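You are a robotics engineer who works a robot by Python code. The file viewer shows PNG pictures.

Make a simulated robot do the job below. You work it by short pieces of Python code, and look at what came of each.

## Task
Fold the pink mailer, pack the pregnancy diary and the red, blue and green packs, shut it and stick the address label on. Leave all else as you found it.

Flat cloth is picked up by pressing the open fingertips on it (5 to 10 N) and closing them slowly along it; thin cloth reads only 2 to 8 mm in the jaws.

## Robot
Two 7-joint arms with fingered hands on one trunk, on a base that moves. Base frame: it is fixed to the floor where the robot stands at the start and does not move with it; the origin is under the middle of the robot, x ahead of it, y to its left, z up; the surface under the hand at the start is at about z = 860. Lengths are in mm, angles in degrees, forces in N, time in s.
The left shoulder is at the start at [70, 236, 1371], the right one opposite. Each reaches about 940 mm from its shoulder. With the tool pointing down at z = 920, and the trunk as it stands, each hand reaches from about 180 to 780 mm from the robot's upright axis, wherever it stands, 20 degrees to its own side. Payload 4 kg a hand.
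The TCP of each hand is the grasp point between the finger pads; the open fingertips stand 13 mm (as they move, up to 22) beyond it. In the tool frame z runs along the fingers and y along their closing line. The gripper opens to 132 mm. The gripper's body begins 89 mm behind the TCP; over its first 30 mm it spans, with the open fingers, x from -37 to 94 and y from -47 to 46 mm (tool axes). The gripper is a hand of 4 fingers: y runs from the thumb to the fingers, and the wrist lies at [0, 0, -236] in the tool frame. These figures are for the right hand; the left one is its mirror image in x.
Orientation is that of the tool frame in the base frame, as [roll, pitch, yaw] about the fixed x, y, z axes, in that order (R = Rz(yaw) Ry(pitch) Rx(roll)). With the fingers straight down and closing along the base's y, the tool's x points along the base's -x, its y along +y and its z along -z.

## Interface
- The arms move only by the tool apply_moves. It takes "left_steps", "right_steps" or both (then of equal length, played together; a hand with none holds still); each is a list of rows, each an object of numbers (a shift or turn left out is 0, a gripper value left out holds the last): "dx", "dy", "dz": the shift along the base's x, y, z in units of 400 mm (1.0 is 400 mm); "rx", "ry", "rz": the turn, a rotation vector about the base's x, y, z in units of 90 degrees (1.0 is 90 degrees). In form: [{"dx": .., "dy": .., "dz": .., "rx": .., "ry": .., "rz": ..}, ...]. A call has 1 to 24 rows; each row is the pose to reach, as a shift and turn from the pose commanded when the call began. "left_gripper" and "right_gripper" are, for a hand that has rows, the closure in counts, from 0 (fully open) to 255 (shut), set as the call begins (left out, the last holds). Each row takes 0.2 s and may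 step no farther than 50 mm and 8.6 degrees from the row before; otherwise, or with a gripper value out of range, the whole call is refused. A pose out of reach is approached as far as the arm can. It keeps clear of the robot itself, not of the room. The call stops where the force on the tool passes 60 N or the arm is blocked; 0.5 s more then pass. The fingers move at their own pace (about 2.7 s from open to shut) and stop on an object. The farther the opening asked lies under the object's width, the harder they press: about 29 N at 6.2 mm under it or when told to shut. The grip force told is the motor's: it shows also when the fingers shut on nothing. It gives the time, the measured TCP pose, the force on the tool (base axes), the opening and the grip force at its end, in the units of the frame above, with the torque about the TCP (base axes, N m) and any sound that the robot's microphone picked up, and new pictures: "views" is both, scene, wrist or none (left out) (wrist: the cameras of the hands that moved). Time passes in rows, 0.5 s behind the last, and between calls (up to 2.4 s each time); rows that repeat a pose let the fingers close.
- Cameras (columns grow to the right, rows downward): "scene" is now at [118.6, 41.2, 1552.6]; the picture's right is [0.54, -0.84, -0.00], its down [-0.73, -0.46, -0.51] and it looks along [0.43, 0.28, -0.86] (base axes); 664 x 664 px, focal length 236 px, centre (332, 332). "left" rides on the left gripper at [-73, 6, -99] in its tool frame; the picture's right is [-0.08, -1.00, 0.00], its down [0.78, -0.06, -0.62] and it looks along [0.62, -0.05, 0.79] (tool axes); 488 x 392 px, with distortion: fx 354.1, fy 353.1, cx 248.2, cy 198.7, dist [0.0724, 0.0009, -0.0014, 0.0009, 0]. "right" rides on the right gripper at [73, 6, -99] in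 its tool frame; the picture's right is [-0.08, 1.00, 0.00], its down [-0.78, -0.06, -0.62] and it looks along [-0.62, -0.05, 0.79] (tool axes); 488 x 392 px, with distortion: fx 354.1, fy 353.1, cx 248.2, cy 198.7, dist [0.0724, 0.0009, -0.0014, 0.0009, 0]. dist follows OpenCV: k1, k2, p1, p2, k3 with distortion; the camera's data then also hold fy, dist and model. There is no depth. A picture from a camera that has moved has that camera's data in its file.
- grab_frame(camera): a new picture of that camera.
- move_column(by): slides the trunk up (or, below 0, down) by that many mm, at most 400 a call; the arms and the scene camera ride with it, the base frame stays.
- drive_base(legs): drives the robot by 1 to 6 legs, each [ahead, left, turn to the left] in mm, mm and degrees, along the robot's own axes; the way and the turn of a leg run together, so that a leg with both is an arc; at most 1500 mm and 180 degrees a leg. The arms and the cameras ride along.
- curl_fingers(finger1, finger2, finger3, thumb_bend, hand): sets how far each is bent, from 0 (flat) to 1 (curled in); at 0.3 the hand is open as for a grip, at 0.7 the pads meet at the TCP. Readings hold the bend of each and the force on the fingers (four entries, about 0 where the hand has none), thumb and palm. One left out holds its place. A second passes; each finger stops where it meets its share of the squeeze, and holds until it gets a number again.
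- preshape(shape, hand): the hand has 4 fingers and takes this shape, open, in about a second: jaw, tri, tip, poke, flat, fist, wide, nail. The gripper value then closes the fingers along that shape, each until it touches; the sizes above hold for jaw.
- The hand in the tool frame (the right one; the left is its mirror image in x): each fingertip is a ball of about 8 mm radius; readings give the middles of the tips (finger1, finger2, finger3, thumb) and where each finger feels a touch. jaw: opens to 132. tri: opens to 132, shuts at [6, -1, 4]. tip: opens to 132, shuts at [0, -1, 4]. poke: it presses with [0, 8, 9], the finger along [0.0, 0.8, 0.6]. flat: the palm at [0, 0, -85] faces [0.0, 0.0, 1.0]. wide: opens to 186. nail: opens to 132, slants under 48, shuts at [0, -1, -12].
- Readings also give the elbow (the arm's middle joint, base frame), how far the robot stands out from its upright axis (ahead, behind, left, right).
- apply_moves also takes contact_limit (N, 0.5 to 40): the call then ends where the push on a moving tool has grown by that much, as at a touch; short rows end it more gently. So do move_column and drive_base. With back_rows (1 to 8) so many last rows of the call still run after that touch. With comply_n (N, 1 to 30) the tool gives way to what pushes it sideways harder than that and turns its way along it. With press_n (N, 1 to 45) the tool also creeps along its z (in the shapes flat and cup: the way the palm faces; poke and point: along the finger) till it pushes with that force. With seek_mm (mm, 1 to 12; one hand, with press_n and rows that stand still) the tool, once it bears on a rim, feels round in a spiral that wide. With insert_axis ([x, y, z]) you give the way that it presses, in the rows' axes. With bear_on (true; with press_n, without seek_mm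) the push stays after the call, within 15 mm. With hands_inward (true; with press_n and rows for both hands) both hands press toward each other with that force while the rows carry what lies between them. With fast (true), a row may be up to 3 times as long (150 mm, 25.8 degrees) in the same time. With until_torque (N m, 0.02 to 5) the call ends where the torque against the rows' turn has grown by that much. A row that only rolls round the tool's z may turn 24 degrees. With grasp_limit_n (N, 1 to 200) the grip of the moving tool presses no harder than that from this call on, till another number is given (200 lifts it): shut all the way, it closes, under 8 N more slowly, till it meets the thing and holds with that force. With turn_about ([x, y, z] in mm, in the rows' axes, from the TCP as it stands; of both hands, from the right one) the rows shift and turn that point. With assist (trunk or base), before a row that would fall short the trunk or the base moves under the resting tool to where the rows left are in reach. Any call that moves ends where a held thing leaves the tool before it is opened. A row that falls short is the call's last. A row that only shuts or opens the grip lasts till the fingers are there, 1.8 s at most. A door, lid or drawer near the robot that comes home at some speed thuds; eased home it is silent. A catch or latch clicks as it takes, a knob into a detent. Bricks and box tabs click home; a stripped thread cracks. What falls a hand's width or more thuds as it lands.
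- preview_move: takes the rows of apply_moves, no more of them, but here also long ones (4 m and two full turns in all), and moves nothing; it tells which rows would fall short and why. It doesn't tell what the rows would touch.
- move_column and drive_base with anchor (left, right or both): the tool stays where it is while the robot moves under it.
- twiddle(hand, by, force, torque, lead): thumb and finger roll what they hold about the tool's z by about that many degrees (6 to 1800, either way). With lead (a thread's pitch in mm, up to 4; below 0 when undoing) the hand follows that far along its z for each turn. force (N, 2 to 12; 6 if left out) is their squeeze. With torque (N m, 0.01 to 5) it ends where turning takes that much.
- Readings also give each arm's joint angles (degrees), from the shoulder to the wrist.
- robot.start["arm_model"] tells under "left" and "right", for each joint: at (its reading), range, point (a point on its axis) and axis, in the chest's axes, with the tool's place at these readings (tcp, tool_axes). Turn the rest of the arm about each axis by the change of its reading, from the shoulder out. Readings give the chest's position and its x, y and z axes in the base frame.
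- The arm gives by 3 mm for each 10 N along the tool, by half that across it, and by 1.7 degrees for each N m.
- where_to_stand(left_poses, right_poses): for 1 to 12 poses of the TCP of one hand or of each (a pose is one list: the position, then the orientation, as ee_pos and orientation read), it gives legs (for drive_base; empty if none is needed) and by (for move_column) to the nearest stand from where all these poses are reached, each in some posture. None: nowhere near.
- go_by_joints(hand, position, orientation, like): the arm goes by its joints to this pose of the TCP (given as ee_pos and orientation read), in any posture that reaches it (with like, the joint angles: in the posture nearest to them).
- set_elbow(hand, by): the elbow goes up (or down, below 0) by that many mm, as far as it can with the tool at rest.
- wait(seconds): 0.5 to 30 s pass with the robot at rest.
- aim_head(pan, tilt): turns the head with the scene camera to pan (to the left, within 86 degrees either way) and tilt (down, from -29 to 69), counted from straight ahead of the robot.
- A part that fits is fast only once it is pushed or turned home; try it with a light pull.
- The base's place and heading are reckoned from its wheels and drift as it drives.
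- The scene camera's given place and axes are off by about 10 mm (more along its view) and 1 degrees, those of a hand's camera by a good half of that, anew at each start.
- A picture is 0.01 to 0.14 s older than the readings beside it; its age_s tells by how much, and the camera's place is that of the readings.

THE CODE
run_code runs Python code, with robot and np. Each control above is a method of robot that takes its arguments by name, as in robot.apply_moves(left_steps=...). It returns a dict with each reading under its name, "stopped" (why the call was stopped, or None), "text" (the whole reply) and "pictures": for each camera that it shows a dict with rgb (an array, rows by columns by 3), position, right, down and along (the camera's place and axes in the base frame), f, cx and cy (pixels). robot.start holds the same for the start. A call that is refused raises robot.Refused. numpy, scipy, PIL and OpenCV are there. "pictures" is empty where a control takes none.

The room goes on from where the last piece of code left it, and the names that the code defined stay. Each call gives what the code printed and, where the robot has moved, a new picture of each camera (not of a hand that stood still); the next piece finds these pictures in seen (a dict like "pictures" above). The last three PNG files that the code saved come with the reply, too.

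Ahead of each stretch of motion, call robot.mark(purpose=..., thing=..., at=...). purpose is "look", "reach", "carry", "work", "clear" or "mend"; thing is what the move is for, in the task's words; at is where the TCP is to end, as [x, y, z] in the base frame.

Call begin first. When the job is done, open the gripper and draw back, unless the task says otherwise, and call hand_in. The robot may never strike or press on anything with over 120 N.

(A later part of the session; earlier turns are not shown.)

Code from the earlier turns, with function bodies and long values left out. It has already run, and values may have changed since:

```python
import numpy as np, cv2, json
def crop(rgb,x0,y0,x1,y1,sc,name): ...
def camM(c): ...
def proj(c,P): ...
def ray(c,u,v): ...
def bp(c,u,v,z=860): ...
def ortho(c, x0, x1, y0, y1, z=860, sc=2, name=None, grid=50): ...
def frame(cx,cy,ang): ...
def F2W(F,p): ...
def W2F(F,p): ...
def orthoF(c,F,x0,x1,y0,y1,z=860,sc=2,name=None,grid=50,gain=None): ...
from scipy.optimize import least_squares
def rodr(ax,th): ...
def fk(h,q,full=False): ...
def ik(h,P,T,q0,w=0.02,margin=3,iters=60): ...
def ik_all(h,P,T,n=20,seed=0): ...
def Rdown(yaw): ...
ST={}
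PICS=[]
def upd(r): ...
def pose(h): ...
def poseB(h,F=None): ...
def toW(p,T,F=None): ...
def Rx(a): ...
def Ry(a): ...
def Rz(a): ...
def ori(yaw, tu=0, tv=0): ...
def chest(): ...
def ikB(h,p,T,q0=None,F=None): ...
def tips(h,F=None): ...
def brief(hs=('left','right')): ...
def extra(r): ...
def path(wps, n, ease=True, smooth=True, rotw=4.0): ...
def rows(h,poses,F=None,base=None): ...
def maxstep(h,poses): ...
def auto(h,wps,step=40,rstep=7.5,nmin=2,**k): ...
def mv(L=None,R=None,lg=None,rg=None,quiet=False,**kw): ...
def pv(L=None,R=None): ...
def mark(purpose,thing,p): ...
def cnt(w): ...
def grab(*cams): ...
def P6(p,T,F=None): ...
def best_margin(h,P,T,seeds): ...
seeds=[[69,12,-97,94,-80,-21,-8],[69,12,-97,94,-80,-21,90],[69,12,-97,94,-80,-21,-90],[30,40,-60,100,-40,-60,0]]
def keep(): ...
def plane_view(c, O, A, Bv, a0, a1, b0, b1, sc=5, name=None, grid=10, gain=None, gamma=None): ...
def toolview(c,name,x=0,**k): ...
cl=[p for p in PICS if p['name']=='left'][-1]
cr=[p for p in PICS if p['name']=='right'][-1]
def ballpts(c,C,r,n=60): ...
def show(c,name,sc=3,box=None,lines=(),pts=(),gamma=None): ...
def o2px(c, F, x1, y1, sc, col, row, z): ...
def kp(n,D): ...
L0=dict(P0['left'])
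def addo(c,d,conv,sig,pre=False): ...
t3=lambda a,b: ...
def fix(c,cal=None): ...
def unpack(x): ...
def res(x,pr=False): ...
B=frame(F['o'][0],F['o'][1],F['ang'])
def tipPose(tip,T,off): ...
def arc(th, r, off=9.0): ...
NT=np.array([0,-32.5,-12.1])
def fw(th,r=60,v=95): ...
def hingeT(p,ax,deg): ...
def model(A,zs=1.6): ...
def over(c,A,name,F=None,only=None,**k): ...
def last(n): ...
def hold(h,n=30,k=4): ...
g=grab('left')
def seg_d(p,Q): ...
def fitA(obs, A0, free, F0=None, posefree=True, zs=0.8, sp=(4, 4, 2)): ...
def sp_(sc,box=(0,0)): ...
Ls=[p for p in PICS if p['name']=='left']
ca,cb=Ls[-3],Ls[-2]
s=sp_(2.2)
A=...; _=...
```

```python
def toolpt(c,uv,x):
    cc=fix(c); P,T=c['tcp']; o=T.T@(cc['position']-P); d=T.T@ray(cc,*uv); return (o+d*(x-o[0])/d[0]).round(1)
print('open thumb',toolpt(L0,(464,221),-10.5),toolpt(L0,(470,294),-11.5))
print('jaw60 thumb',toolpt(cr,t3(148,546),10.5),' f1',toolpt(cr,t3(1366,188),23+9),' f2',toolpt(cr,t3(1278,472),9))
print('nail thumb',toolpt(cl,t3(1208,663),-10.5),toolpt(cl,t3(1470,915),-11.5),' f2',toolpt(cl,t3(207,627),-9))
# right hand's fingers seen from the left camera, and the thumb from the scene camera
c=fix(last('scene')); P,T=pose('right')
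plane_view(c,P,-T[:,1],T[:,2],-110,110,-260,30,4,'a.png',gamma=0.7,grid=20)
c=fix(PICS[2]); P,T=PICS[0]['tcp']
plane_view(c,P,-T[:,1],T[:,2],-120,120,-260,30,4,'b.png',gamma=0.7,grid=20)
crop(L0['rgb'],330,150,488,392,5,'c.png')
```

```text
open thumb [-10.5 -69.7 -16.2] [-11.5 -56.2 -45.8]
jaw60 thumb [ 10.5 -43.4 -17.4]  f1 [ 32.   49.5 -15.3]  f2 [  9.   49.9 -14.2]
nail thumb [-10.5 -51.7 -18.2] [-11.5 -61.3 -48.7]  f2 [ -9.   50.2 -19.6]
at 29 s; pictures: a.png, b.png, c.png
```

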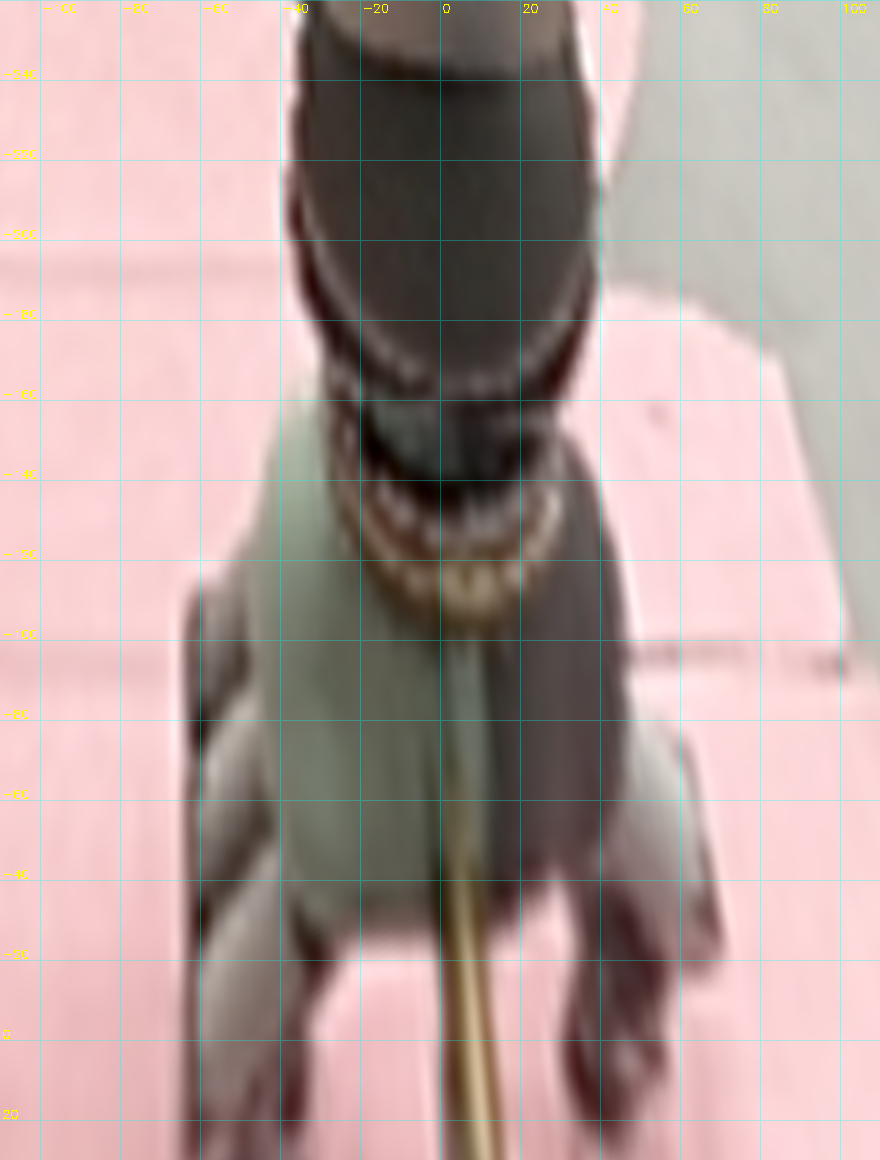

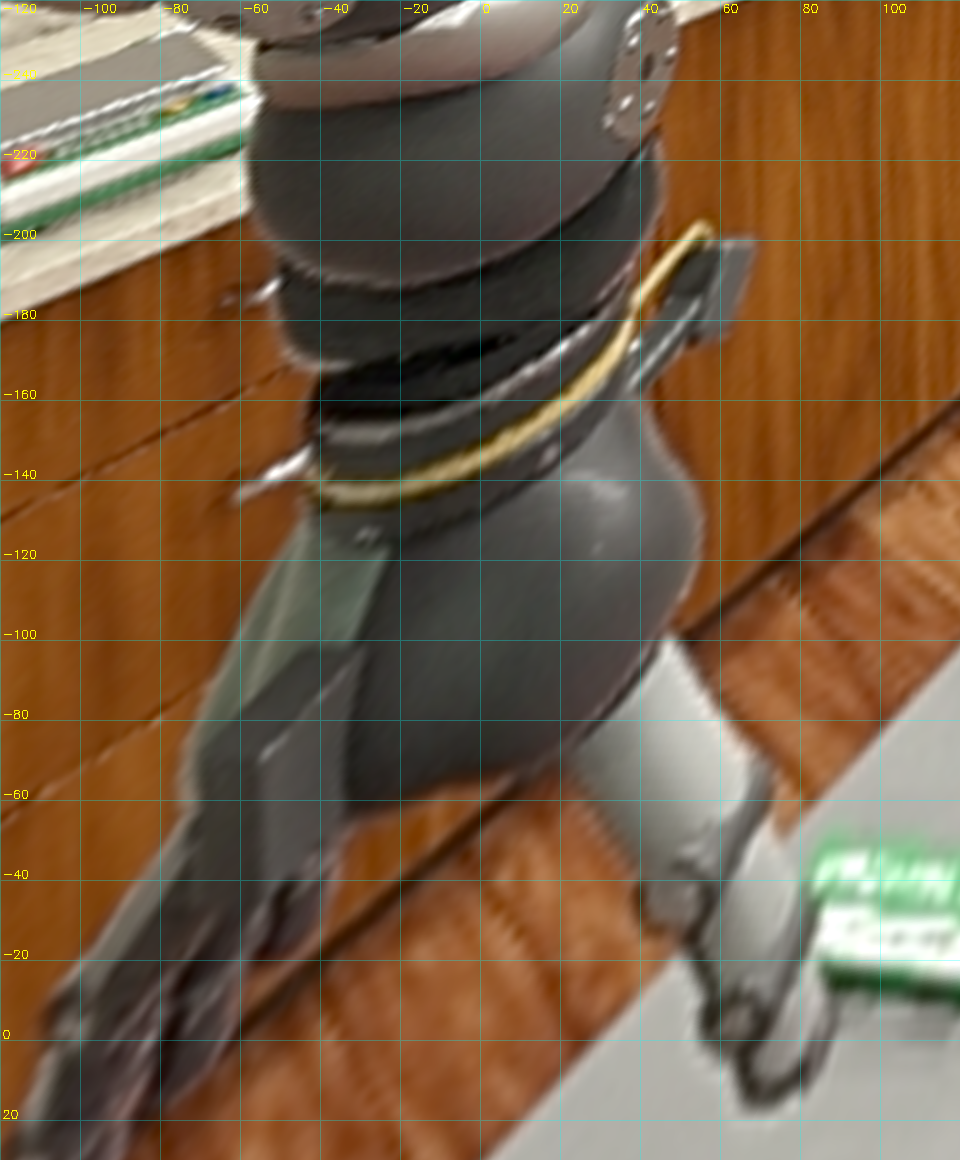

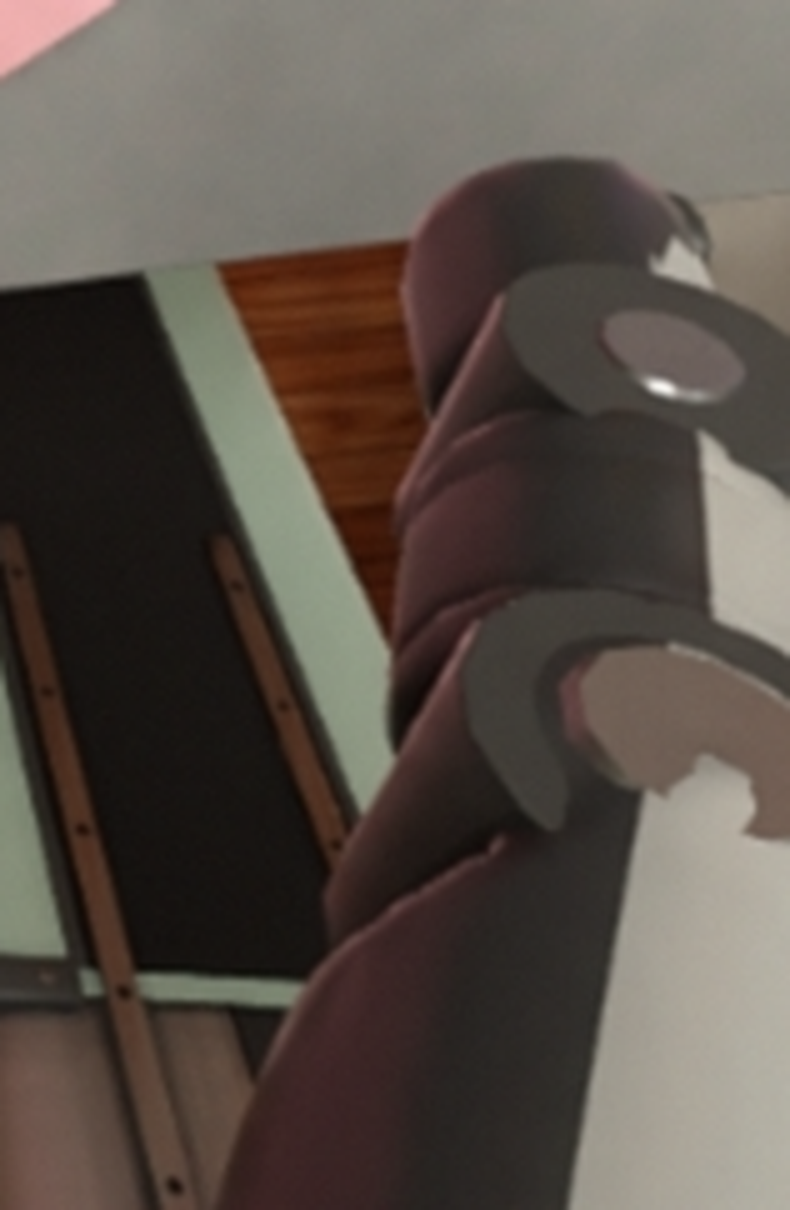

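```python
def oriY(yaw,pitch=0,roll=0):
    # pitch>0: fingers side (+y) raised ; roll about closing line
    return Rdown(yaw)@Rx(-pitch)@Ry(roll)
T=oriY(160,6); print(T.round(3))
c,C=chest(); print(W2F(B,c),ST['trunk travel left (down, up)'])
for tip,T in (([300,-140,11],oriY(160,6)),([290,-150,11],oriY(160,6)),([255,-190,11],oriY(90,6))):
    p,_=tipPose(tip,T,NT)
    for dz in (0,-60,-120):
        P,TW=toW(p,T); m,q=best_margin('right',C.T@(P-c-np.array([0,0,dz])),C.T@TW,seeds); print(tip,dz,round(m,1),None if q is None else q.round())
    Rp=auto('right',[(np.array([40,-75,90.]),ori(100)),(p+[0,0,35],T),(p,T)],step=45); pv(R=Rp)
```

```text
[[-0.342 -0.935 -0.098]
 [-0.94   0.34   0.036]
 [ 0.     0.105 -0.995]]
[-418.43934587   -1.36502587  508.2       ] [-850.0, 90.0]
[300, -140, 11] 0 17.7 [  57.   -5.   -3.   20.  -16.  -82. -137.]
[300, -140, 11] -60 20.0 [  60.   -3.    0.   23.  -46.  -89. -110.]
[300, -140, 11] -120 0.5 [  90.   -6. -147.   26.  -61.   55.  -25.]
right hand would fall short: row 13, 14, 15, 16 (row 13: joint 3 at its end (1 is at the shoulder); short by 9.0 mm and 4.0 degrees; another posture of the arm reaches the last pose; with assist the robot looks for a place from which the rows are in reach)
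right fingertips at the last pose, as now bent (base frame): [[537.0, 375.0, 850.0], [528.0, 396.0, 850.0], [520.0, 418.0, 851.0], [601.0, 424.0, 844.0]]
[290, -150, 11] 0 20.2 [  55.   -3.   -3.   24.  -32.  -84. -124.]
[290, -150, 11] -60 1.7 [  84.   -5. -145.   23.  -58.   50.  -25.]
[290, -150, 11] -120 12.2 [  89.   -4. -135.   24.  -72.   45.  -36.]
right hand would fall short: row 14, 15, 16 (row 14: joint 3 at its end (1 is at the shoulder); short by 7.0 mm and 0.0 degrees; another posture of the arm reaches the last pose; with assist the robot looks for a place from which the rows are in reach)
right fingertips at the last pose, as now bent (base frame): [[535.0, 361.0, 850.0], [527.0, 382.0, 850.0], [519.0, 404.0, 851.0], [600.0, 410.0, 844.0]]
[255, -190, 11] 0 25.4 [  78.    5. -121.   30.  -59.   25.   35.]
[255, -190, 11] -60 23.4 [  88.   11. -124.   46.  -58.   26.   44.]
[255, -190, 11] -120 21.8 [  95.   14. -122.   53.  -62.   26.   45.]
every row is in reach
right fingertips at the last pose, as now bent (base frame): [[529.0, 394.0, 850.0], [547.0, 409.0, 850.0], [564.0, 424.0, 851.0], [598.0, 350.0, 844.0]]
at 29 s; pictures: scene
```

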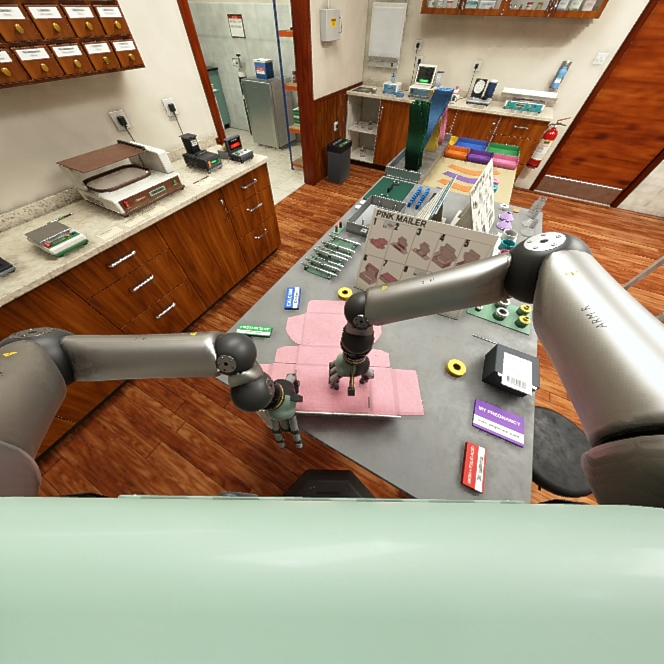

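```python
mark('clear','pink mailer front wall',[-62,75,115])
p0,T0=poseB('left')
r=mv(L=auto('left',[(p0+[-8,0,25],T0),(np.array([-62,75,115.]),ori(180,5,-5))],step=30),lg=cnt(70))
r=upd(robot.preshape(shape='jaw',hand='left')); extra(r)
p0,T0=poseB('right')
mark('work','pink mailer',p0+[-25,-47,0])
r=mv(R=path([(p0,T0),(p0+[-25,-47,0],T0)],6),press_n=16)
g=grab('left','right','scene')
```

```text
> right_touch: [[24.5, 39.1, 13.8], [0.5, 39.5, 13.5], [-22.4, 38.7, 14.2], [1.0, -43.8, 13.3]]
   > left joints allow a turn about the tool's z of: [180.0, -160.0]
t 29.9 stopped None
left p [-62.5  76.7 114.9] z [ 0.09  -0.082 -0.993] y [-0.996 -0.    -0.09 ] F [-1.2 -0.4  0.4] M [0.03 0.02 0.02] w 78.5 gf 0.0 nail ff [0.1, 0.0, 0.0, 0.0, 0.0, 0.0]
    tips [[-164.8, 100.1, 115.7], [-104.9, 76.3, 106.7], [-165.6, 55.2, 119.5], [-17.9, 76.5, 116.0]] q [81.8, 28.1, -99.5, 129.7, -80.3, -20.1, 9.3]
   > right_touch: [[24.2, 38.8, 13.2], [0.2, 39.2, 13.5], [-21.3, 39.3, 13.7], [1.5, -43.8, 14.2]]
   > right_touch: [[25.3, 34.1, 13.9], -, [-21.9, 39.4, 13.7], [3.2, -42.6, 13.8]]
   > right joints allow a turn about the tool's z of: [100.0, -260.0]
t 32.6 stopped None
right p [  -3.  -100.4   15.7] z [ 0.009  0.004 -1.   ] y [-0.003  1.     0.003] F [ 1.6  4.  14.1] M [ 0.11 -0.02 -0.03] w 58.0 gf 0.2 jaw ff [3.7, 0.1, 4.3, 0.1, 6.1, 0.1]
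    tips [[-25.8, -66.1, 11.0], [-3.5, -64.7, 10.6], [20.0, -61.8, 11.2], [-3.2, -139.0, 12.4]] q [86.5, 23.6, -121.2, 108.6, -59.2, -13.5, 82.8]
at 33 s; pictures: scene, right, left
```

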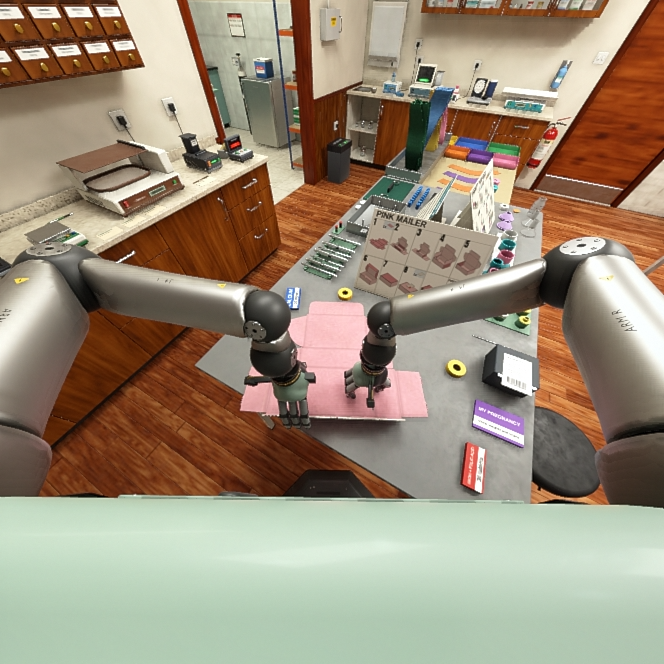

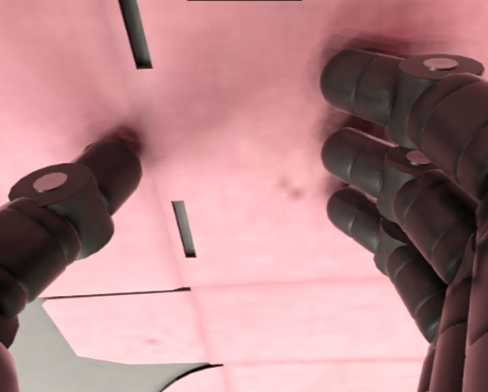

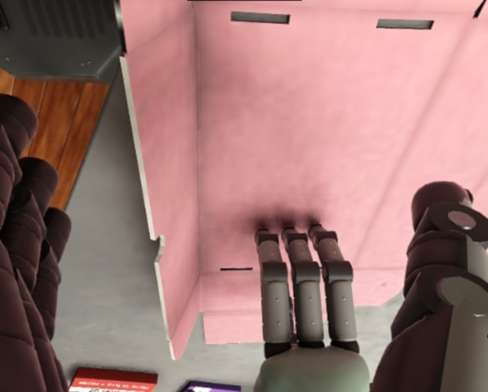

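```python
cL,cR,cS=g['left'],g['right'],g['scene']
obs=[(cL,'slotFL',0,(288,23.5)),(cL,'slotFL',2,(230,11)),(cL,'slotBL',0,(376,28)),(cL,'slotBL',2,(435,20.5)),(cL,'F',2,(123.5,55)),(cL,'F',1,(164,327)),
     (cR,'slotFR',0,(152,68)),(cR,'slotBR',0,(184.5,201)),(cR,'slotBR',2,(185,257.5)),(cL,'slotFR',0,(253,267.5))]
A,F1=fitA(obs,dict(F=73),['F'],sp=(30,30,5))
over(cL,A,'a.png',F=F1,sc=2.6); over(cR,A,'b.png',F=F1,sc=2.6); over(cS,A,'c.png',F=F1,sc=6,box=(220,280,440,450));
```

```text
pose [-3.2 -8.  -0.2] {'F': np.float64(70.8)} res [ 0.8  1.   1.6  1.   0.7  0.2  0.1  0.1 -1.2  2.2  3.6 11.8  0.8 -1.4
  0.4 -0.5  1.7 -0.6  0.5 -0.1]
at 33 s; pictures: a.png, b.png, c.png
```

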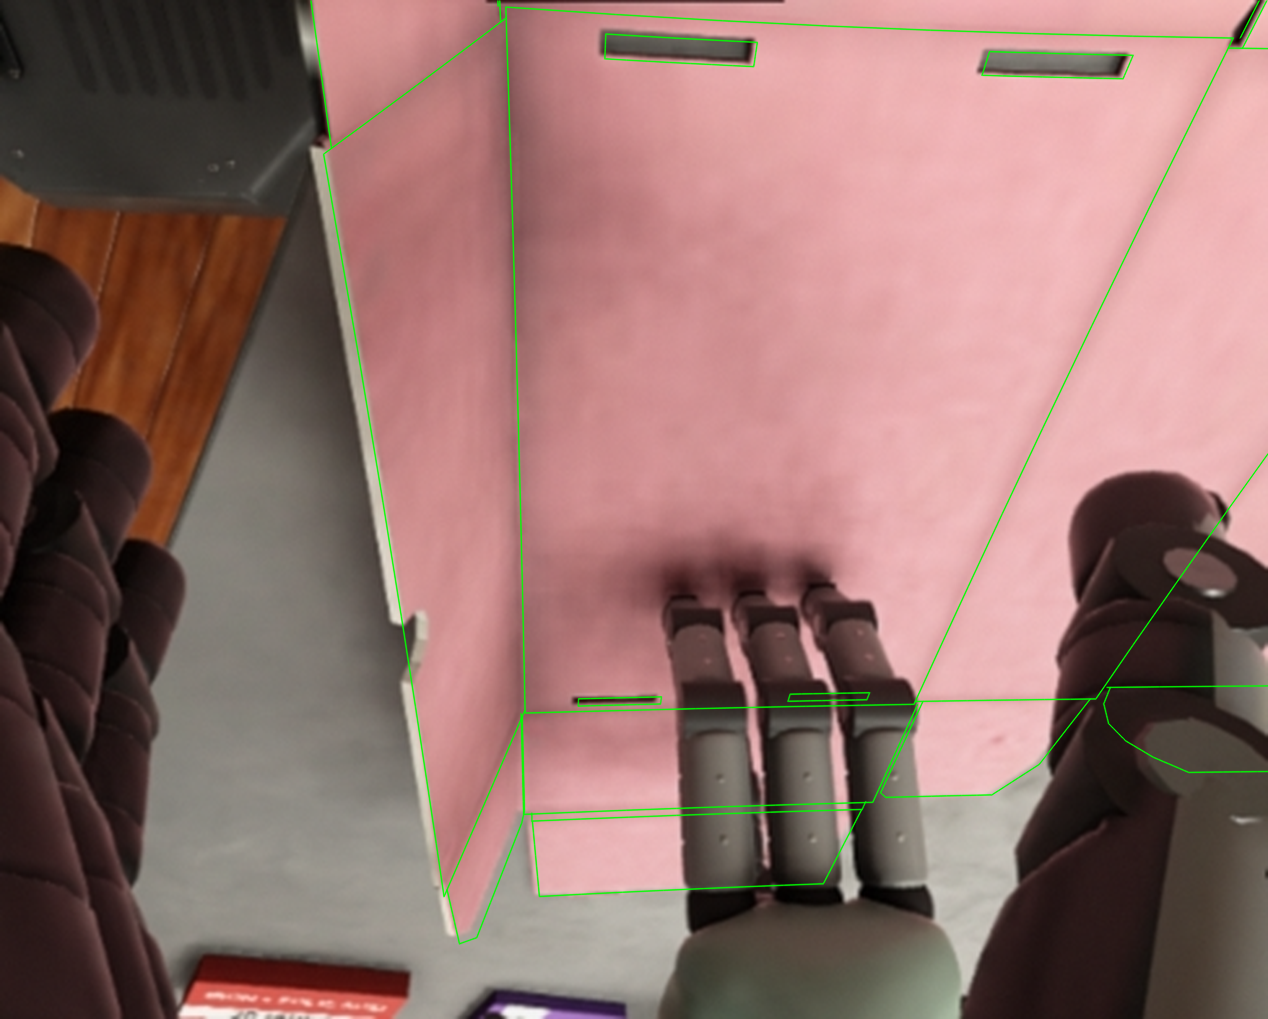

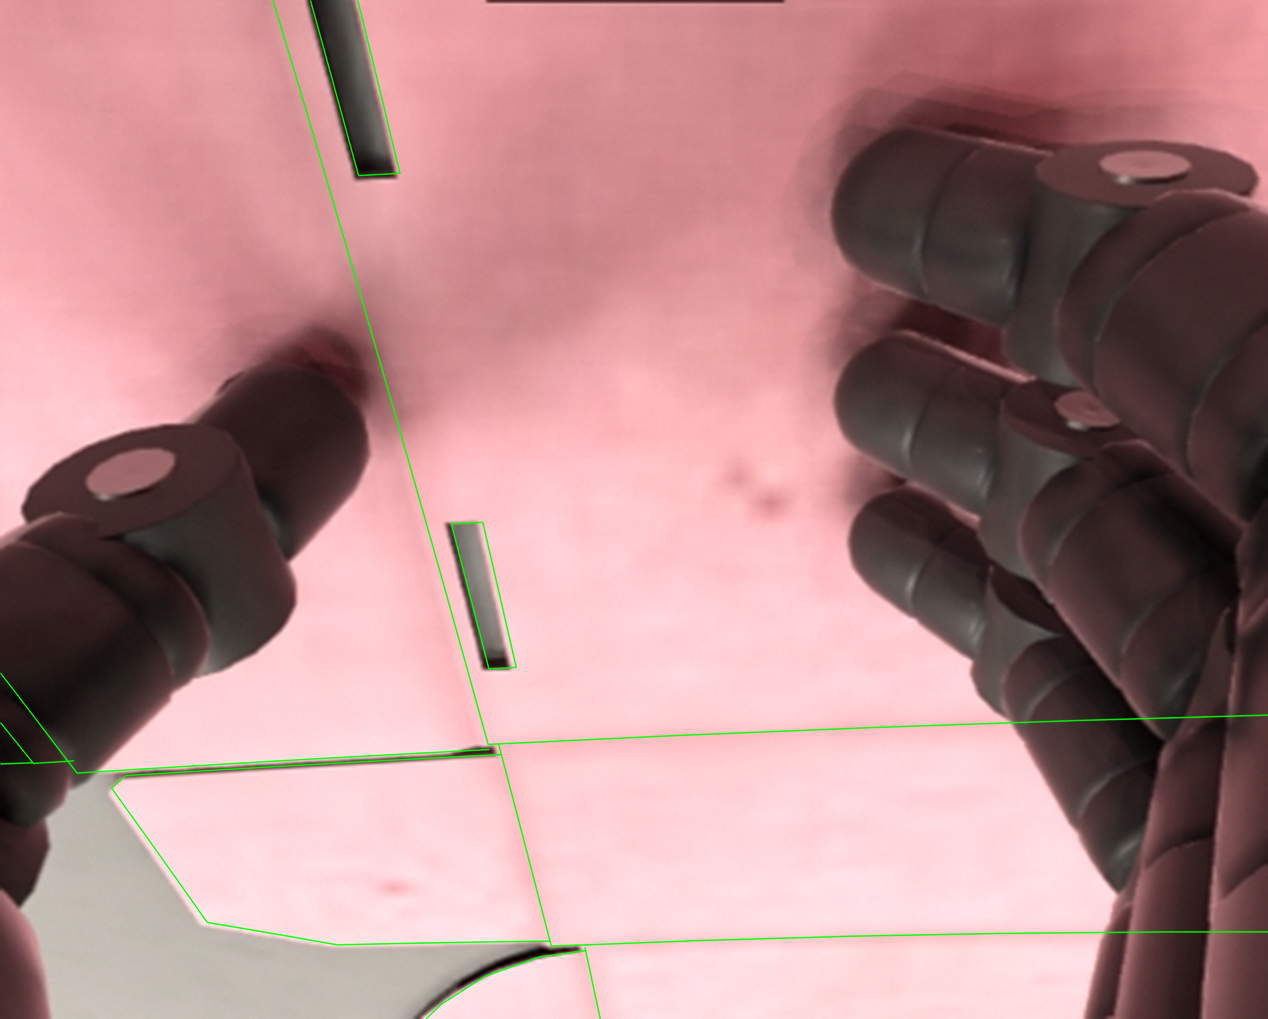

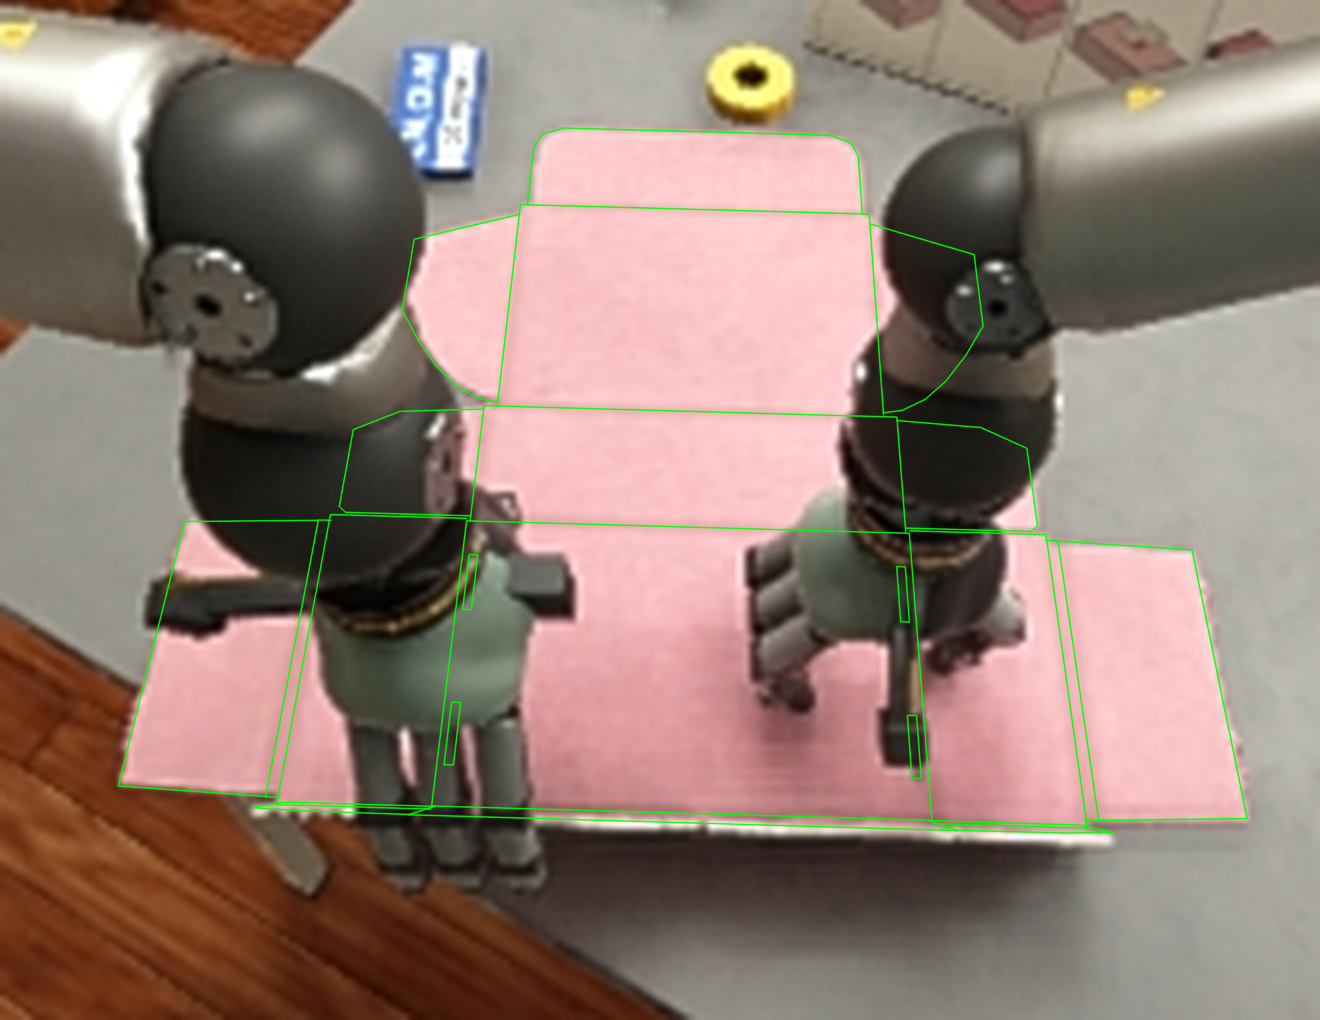

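```python
B=F1
for tip,T in (([296,-145,11],oriY(160,5,-10)),([296,-145,11],oriY(160,5,-14)),([291,-155,11],oriY(160,4,-12))):
    p,_=tipPose(tip,T,NT); print(T[:,2].round(2))
    P,TW=toW(p,T); m,q=best_margin('right',C.T@(P-c),C.T@TW,seeds); print(tip,round(m,1),None if q is None else q.round())
    Rp=auto('right',[(np.array([20,-110,90.]),ori(100)),(p+[0,0,35],T),(p,T)],step=45); pv(R=Rp)
```

```text
[-0.02  0.19 -0.98]
[296, -145, 11] 18.2 [  76.    1. -128.   20.  -55.   38.  -34.]
every row is in reach
right fingertips at the last pose, as now bent (base frame): [[543.0, 362.0, 850.0], [534.0, 383.0, 854.0], [524.0, 403.0, 859.0], [604.0, 409.0, 850.0]]
[ 0.    0.26 -0.97]
[296, -145, 11] 26.4 [  77.    7. -121.   29.  -52.   33.  -33.]
every row is in reach
right fingertips at the last pose, as now bent (base frame): [[543.0, 364.0, 849.0], [534.0, 384.0, 855.0], [523.0, 404.0, 860.0], [604.0, 410.0, 850.0]]
[ 0.01  0.22 -0.98]
[291, -155, 11] 28.6 [  77.    9. -117.   32.  -55.   27.  -36.]
every row is in reach
right fingertips at the last pose, as now bent (base frame): [[546.0, 352.0, 849.0], [537.0, 373.0, 853.0], [526.0, 393.0, 858.0], [607.0, 399.0, 850.0]]
at 33 s; pictures: scene
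```

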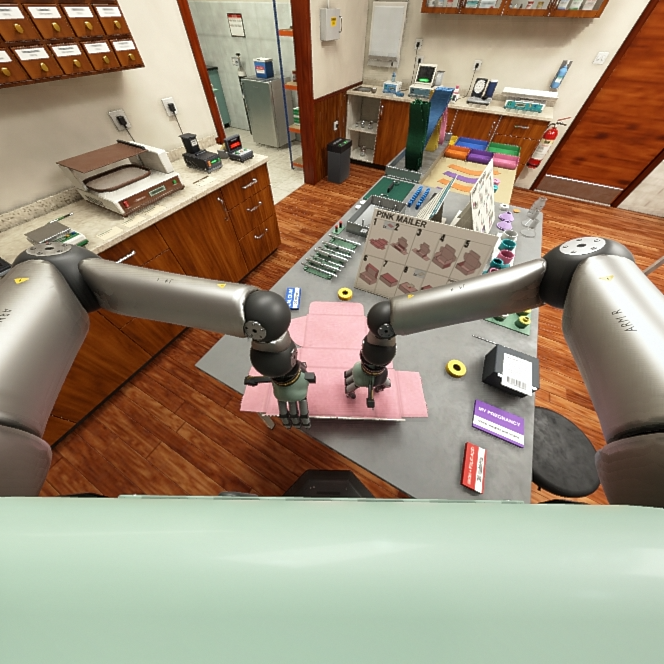

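```python
TN=oriY(160,5,-12)
pN,_=tipPose([299,-146,11],TN,NT)
mark('reach','pink mailer back wall and lid',pN)
p0,T0=poseB('right')
Rp=path([(p0,T0),(p0+[8,0,40],T0),(np.array([130,-125,85.]),oriY(125,2,-6)),(pN+[0,0,60],TN)],14)
pl,Tl=poseB('left')
Lp=path([(pl,Tl),(np.array([-12,60,100.]),ori(180)),(np.array([-8,55,26.]),ori(180))],14)
print(maxstep('right',Rp),maxstep('left',Lp))
r=mv(L=Lp,R=Rp,lg=cnt(60),rg=0)
hold('left',30,5)
r=upd(robot.preshape(shape='nail',hand='right')); extra(r)
r=mv(R=path([poseB('right'),(pN+[0,0,14],TN)],7)+[(pN+[0,0,14],TN)],rg=cnt(44))
g=grab('right','left'); print(ST['right_fingertips'])
over(g['right'],dict(F=71),'a.png',sc=2.6);
```

```text
(np.float64(32.23737632444975), np.float64(7.368824630916308)) (np.float64(14.1601765357648), np.float64(1.5260567255361288))
   > left joints allow a turn about the tool's z of: [180.0, -180.0]
   > right joints allow a turn about the tool's z of: [250.0, -160.0]
t 36.6 stopped None
left p [-8.  55.1 21.7] z [-0.002 -0.    -1.   ] y [-1.    -0.001  0.002] F [-0.2 -0.6 -0.8] M [-0.04  0.   -0.03] w 59.0 gf 0.1 jaw ff [0.0, 0.1, 0.1, 0.0, 0.0, 0.0]
    tips [[-46.0, 77.9, 17.1], [-46.1, 54.9, 17.4], [-46.6, 31.9, 16.7], [30.8, 55.8, 17.9]] q [82.9, 15.5, -114.0, 104.8, -66.4, -13.0, -2.9]
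right p [ 267.1 -136.7   55.5] z [-0.008  0.22  -0.975] y [-0.935  0.343  0.085] F [0.2 0.2 0.1] M [-0.02  0.01  0.01] w 131.9 gf 0.0 jaw ff [0.0, 0.1, 0.0, 0.0, 0.1, 0.0]
    tips [[189.2, -131.8, 52.5], [197.9, -110.2, 56.5], [206.5, -89.3, 60.4], [338.4, -161.6, 45.3]] q [89.2, 13.4, -128.6, 49.7, -47.8, 32.2, -20.5]
   > left_mean force: [-1.95, 0.18, 17.15]
   > left_touch: [[-23.6, 39.1, 13.9], [-0.5, 38.9, 14.3], [23.0, 38.7, 14.3], [0.4, -43.2, 14.2]]
   > right_mean force: [0.05, 0.16, 0.29]
   > left joints allow a turn about the tool's z of: [180.0, -180.0]
t 37.8 stopped None
left p [-8.4 54.7 17.2] z [-0.003  0.    -1.   ] y [-1.     0.001  0.003] F [-2.3  4.4 31.9] M [0.08 0.17 0.06] w 59.6 gf 0.2 jaw ff [7.9, 4.5, 6.4, 0.0, 13.3, 0.0]
    tips [[-47.4, 77.8, 12.0], [-46.5, 54.5, 12.9], [-47.0, 31.5, 12.2], [30.6, 54.6, 13.4]] q [82.0, 15.1, -114.3, 103.2, -65.8, -13.2, -4.2]
right p [ 266.5 -135.1   56.9] z [-0.007  0.219 -0.976] y [-0.936  0.342  0.084] F [0.8 0.2 0. ] M [ 0.02  0.04 -0.04] w 131.9 gf 0.1 jaw ff [0.0, 0.0, 0.0, 0.0, 0.0, 0.0]
    tips [[188.6, -130.3, 53.7], [197.3, -108.7, 57.8], [205.8, -87.8, 61.7], [337.8, -160.0, 46.8]] q [89.0, 13.0, -128.8, 48.9, -47.7, 32.7, -20.6]
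   > left_touch: [[-23.5, 38.9, 14.0], [-0.6, 39.2, 13.6], [23.3, 37.3, 14.4], [0.0, -43.5, 12.7]]
   > left_touch: [[-22.6, 39.3, 13.6], [-1.0, 38.6, 14.1], [22.8, 38.5, 13.8], [0.3, -43.6, 13.3]]
   > right joints allow a turn about the tool's z of: [220.0, -160.0]
t 41.6 stopped None
right p [ 268.6 -131.7   16.4] z [-0.008  0.22  -0.975] y [-0.935  0.343  0.085] F [-0.2  0.3  0.2] M [ 0.05 -0.02 -0.01] w 41.9 gf 0.1 nail ff [0.0, 0.1, 0.0, 0.0, 0.0, 0.1]
    tips [[165.7, -120.4, 31.0], [240.8, -123.3, 29.4], [183.0, -78.4, 41.1], [298.5, -145.7, 26.2]] q [81.9, 8.4, -128.1, 37.3, -47.9, 34.2, -24.9]
[[23.1, 101.4, -10.9], [-0.4, 30.0, -10.6], [-23.4, 100.5, -11.7], [0.3, -31.9, -12.9]]
at 42 s; pictures: scene, right, left, a.png
```

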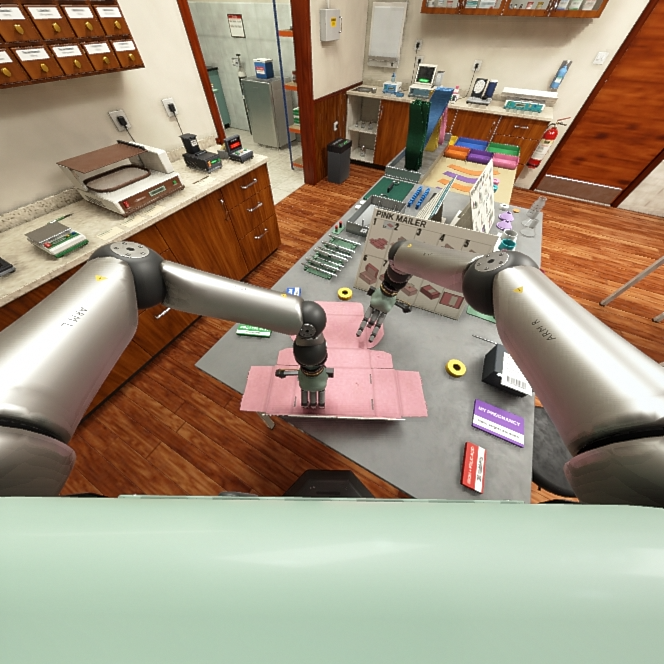

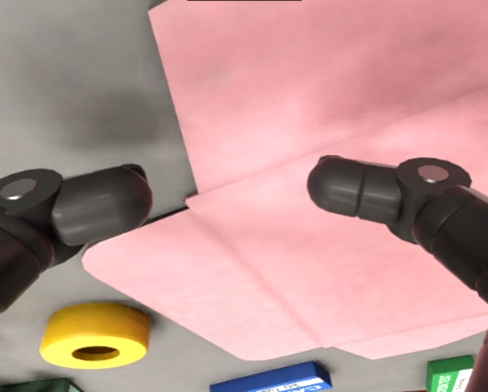

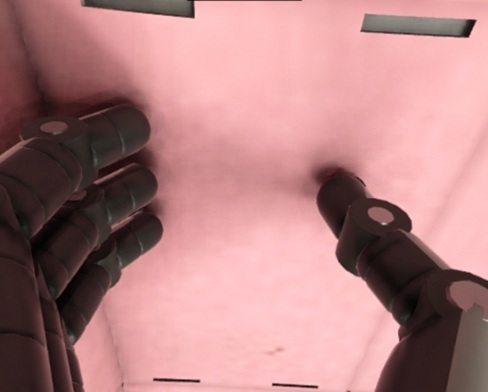

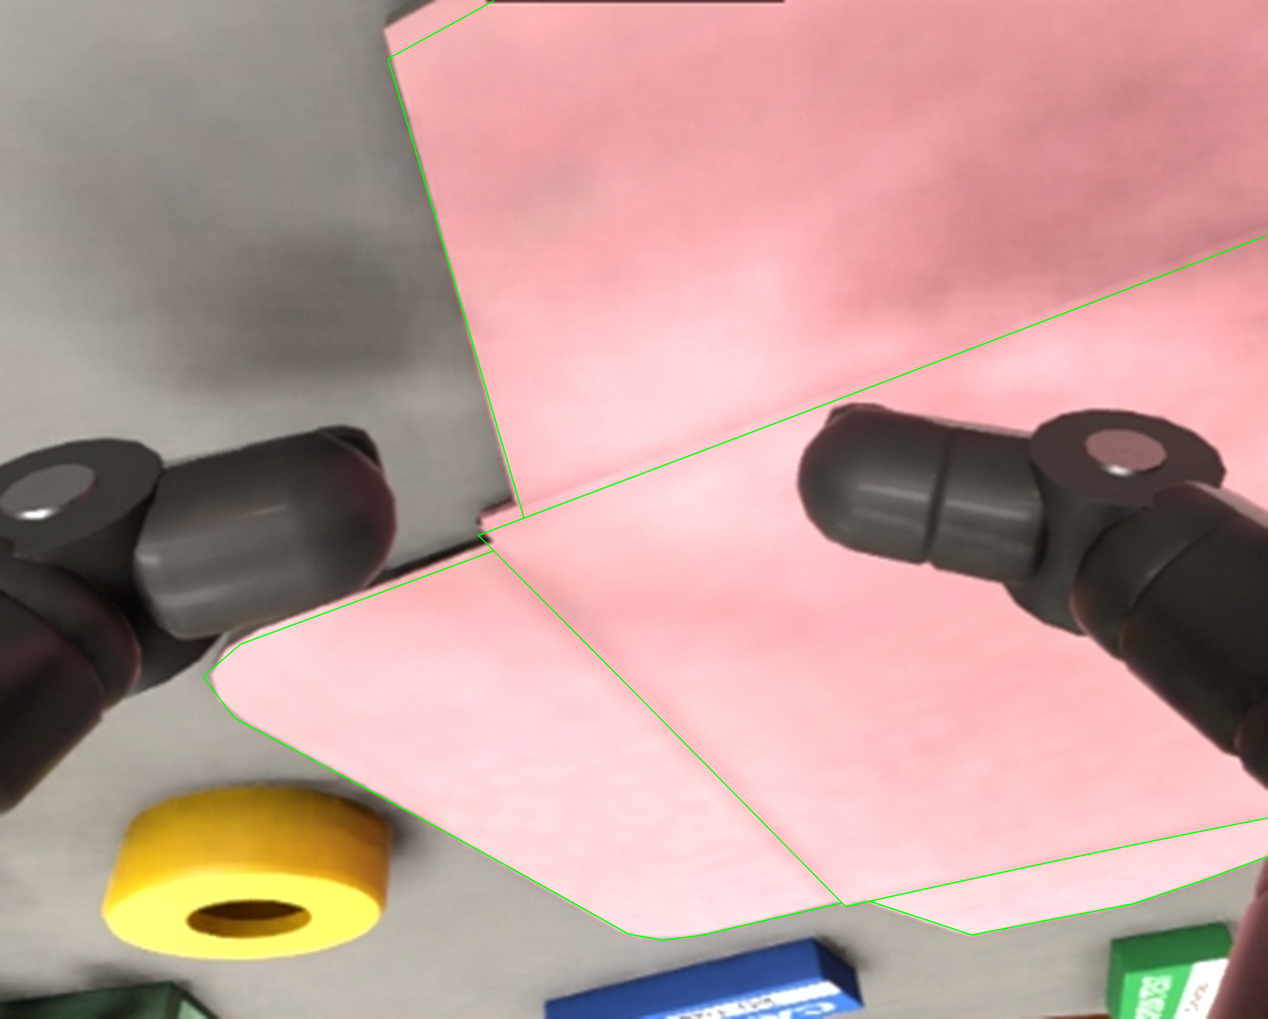

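```python
NT=np.array([0.3,-31.9,-12.9]); print(ST['chest position'])
mark('work','pink mailer back wall and lid',pN+[-14,5,0])
p0,T0=poseB('right')
r=mv(R=[(p0+[0,-1,-5],TN),(p0+[0,-1,-9],TN)]+[(p0+[0,-1,-10],TN)]*4,press_n=3)
p0,T0=poseB('right'); dN=np.array([-0.94,0.34,0])
r=mv(R=[(p0+dN*s,T0) for s in (2,4,6,8,10,12,13.5,13.5,13.5)],press_n=3)
g=grab('right'); over(g['right'],dict(F=71),'a.png',sc=5,box=(0,80,260,300));
```

```text
[-38.3, 64.0, 1371.7]
   > left_mean force: [-4.3, -0.09, 29.63]
   > left_touch: [[-23.2, 38.9, 13.8], [-0.2, 38.2, 14.5], [22.9, 38.2, 14.8], [-0.2, -44.4, 14.4]]
   > right_mean force: [0.32, -0.23, 1.48]
   > right_touch: [-, -, -, [6.8, -32.0, -4.0]]
   > right joints allow a turn about the tool's z of: [210.0, -160.0]
t 43.4 stopped None
right p [ 270.3 -133.1   -1.3] z [-0.004  0.227 -0.974] y [-0.939  0.333  0.082] F [ 1.3 -0.3  3.1] M [-0.03 -0.13  0.  ] w 42.4 gf 0.1 nail ff [0.0, 0.1, 0.0, 0.1, 2.4, 0.0]
    tips [[167.2, -122.9, 12.7], [242.3, -125.1, 11.6], [182.3, -81.0, 22.9], [300.3, -145.9, 8.8]] q [79.4, 6.6, -129.8, 32.8, -45.8, 36.3, -25.5]
   > left_mean force: [-3.53, 0.96, 30.07]
   > left_touch: [[-23.0, 39.4, 15.1], [0.6, 39.3, 15.2], [22.4, 40.1, 14.9], [-0.3, -44.3, 13.4]]
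   > right_mean force: [1.63, 0.91, 2.61]
   > right_touch: [-, -, -, [4.9, -26.5, -2.3]]
   > right joints allow a turn about the tool's z of: [220.0, -160.0]
t 45.4 stopped None
right p [ 258.  -128.9    0.6] z [-0.004  0.227 -0.974] y [-0.939  0.333  0.082] F [ 0.9 -0.3  3.2] M [-0.04 -0.07  0.01] w 45.8 gf 0.2 nail ff [0.0, 0.1, 0.0, 0.1, 3.9, 0.0]
    tips [[154.9, -118.7, 14.6], [230.0, -120.9, 13.5], [170.0, -76.8, 24.8], [287.8, -142.7, 9.6]] q [80.9, 10.1, -126.2, 40.9, -46.9, 30.5, -24.8]
at 45 s; pictures: scene, right, a.png
```

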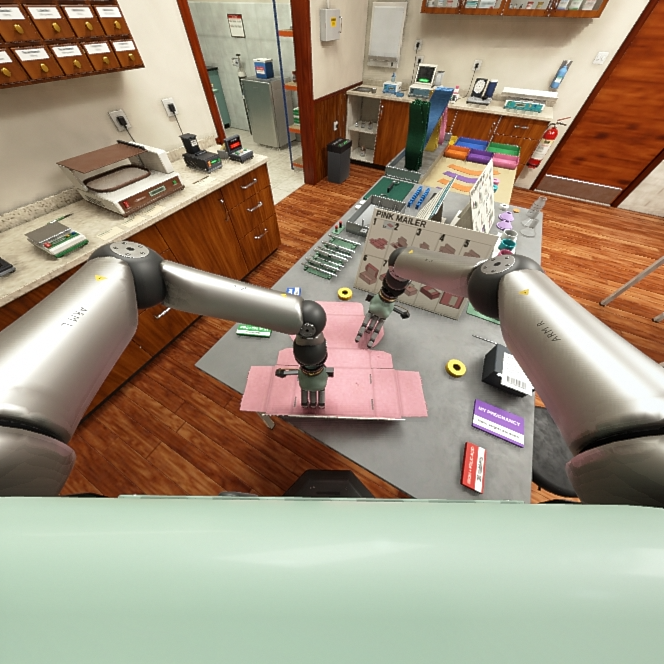

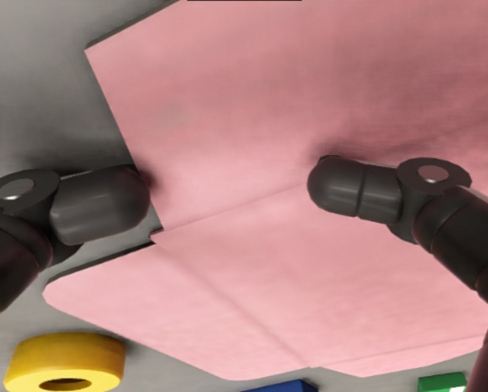

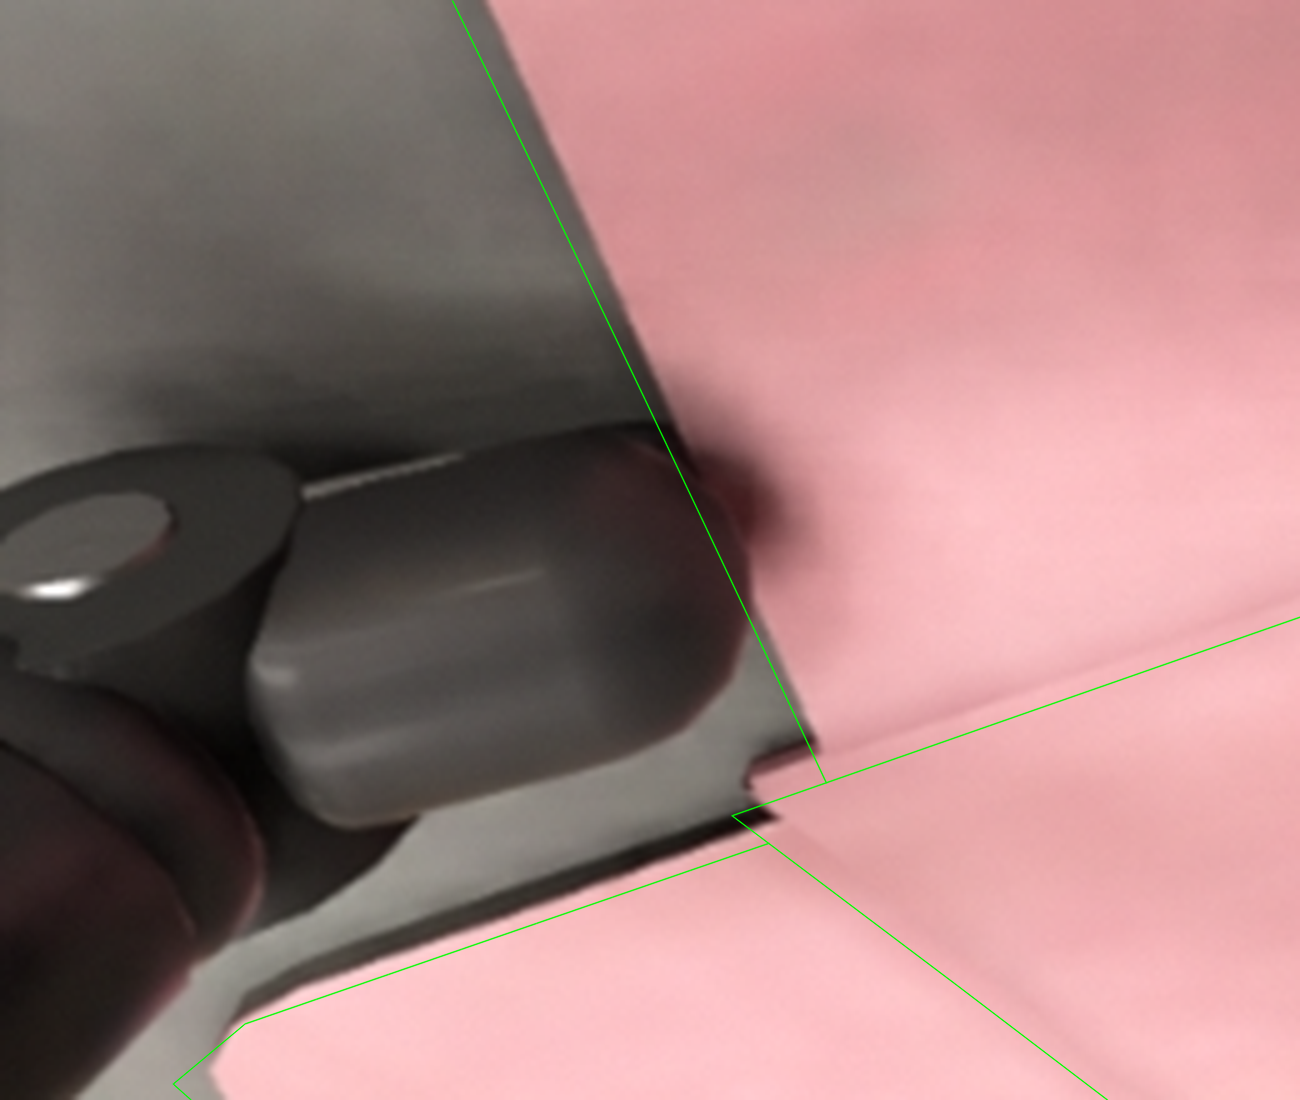

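```python
p0,T0=poseB('right')
r=mv(R=[(p0+dN*s,T0) for s in (1.5,3,4.5,5.5,5.5,5.5)],press_n=3); print(ST['right_fingertips'])
g=grab('right'); over(g['right'],dict(F=71),'a.png',sc=5,box=(0,80,260,300));
```

```text
> left_mean force: [-5.36, 0.01, 30.41]
   > left_touch: [[-23.2, 39.2, 13.8], [0.0, 38.1, 13.6], [23.3, 41.4, 13.8], [-0.3, -44.7, 14.3]]
   > right_mean force: [6.89, 3.44, 2.31]
   > right_touch: [-, -, -, [3.9, -27.9, -1.0]]
   > right joints allow a turn about the tool's z of: [250.0, -170.0]
t 47.1 stopped None
right p [ 2.554e+02 -1.287e+02 -2.000e-01] z [-0.001  0.225 -0.974] y [-0.939  0.334  0.078] F [ 8.1 -2.7  2.6] M [-0.04 -0.07  0.05] w 46.2 gf 0.1 nail ff [0.0, 0.1, 0.1, 0.1, 10.6, 0.0]
    tips [[152.2, -118.5, 13.5], [227.3, -120.7, 12.6], [167.3, -76.5, 23.7], [287.5, -142.7, 8.0]] q [81.3, 11.1, -125.4, 43.1, -46.9, 29.0, -24.4]
[[23.1, 101.4, -10.9], [-0.4, 30.0, -10.6], [-22.6, 102.0, -11.4], [0.0, -34.2, -11.2]]
at 47 s; pictures: scene, a.png
```

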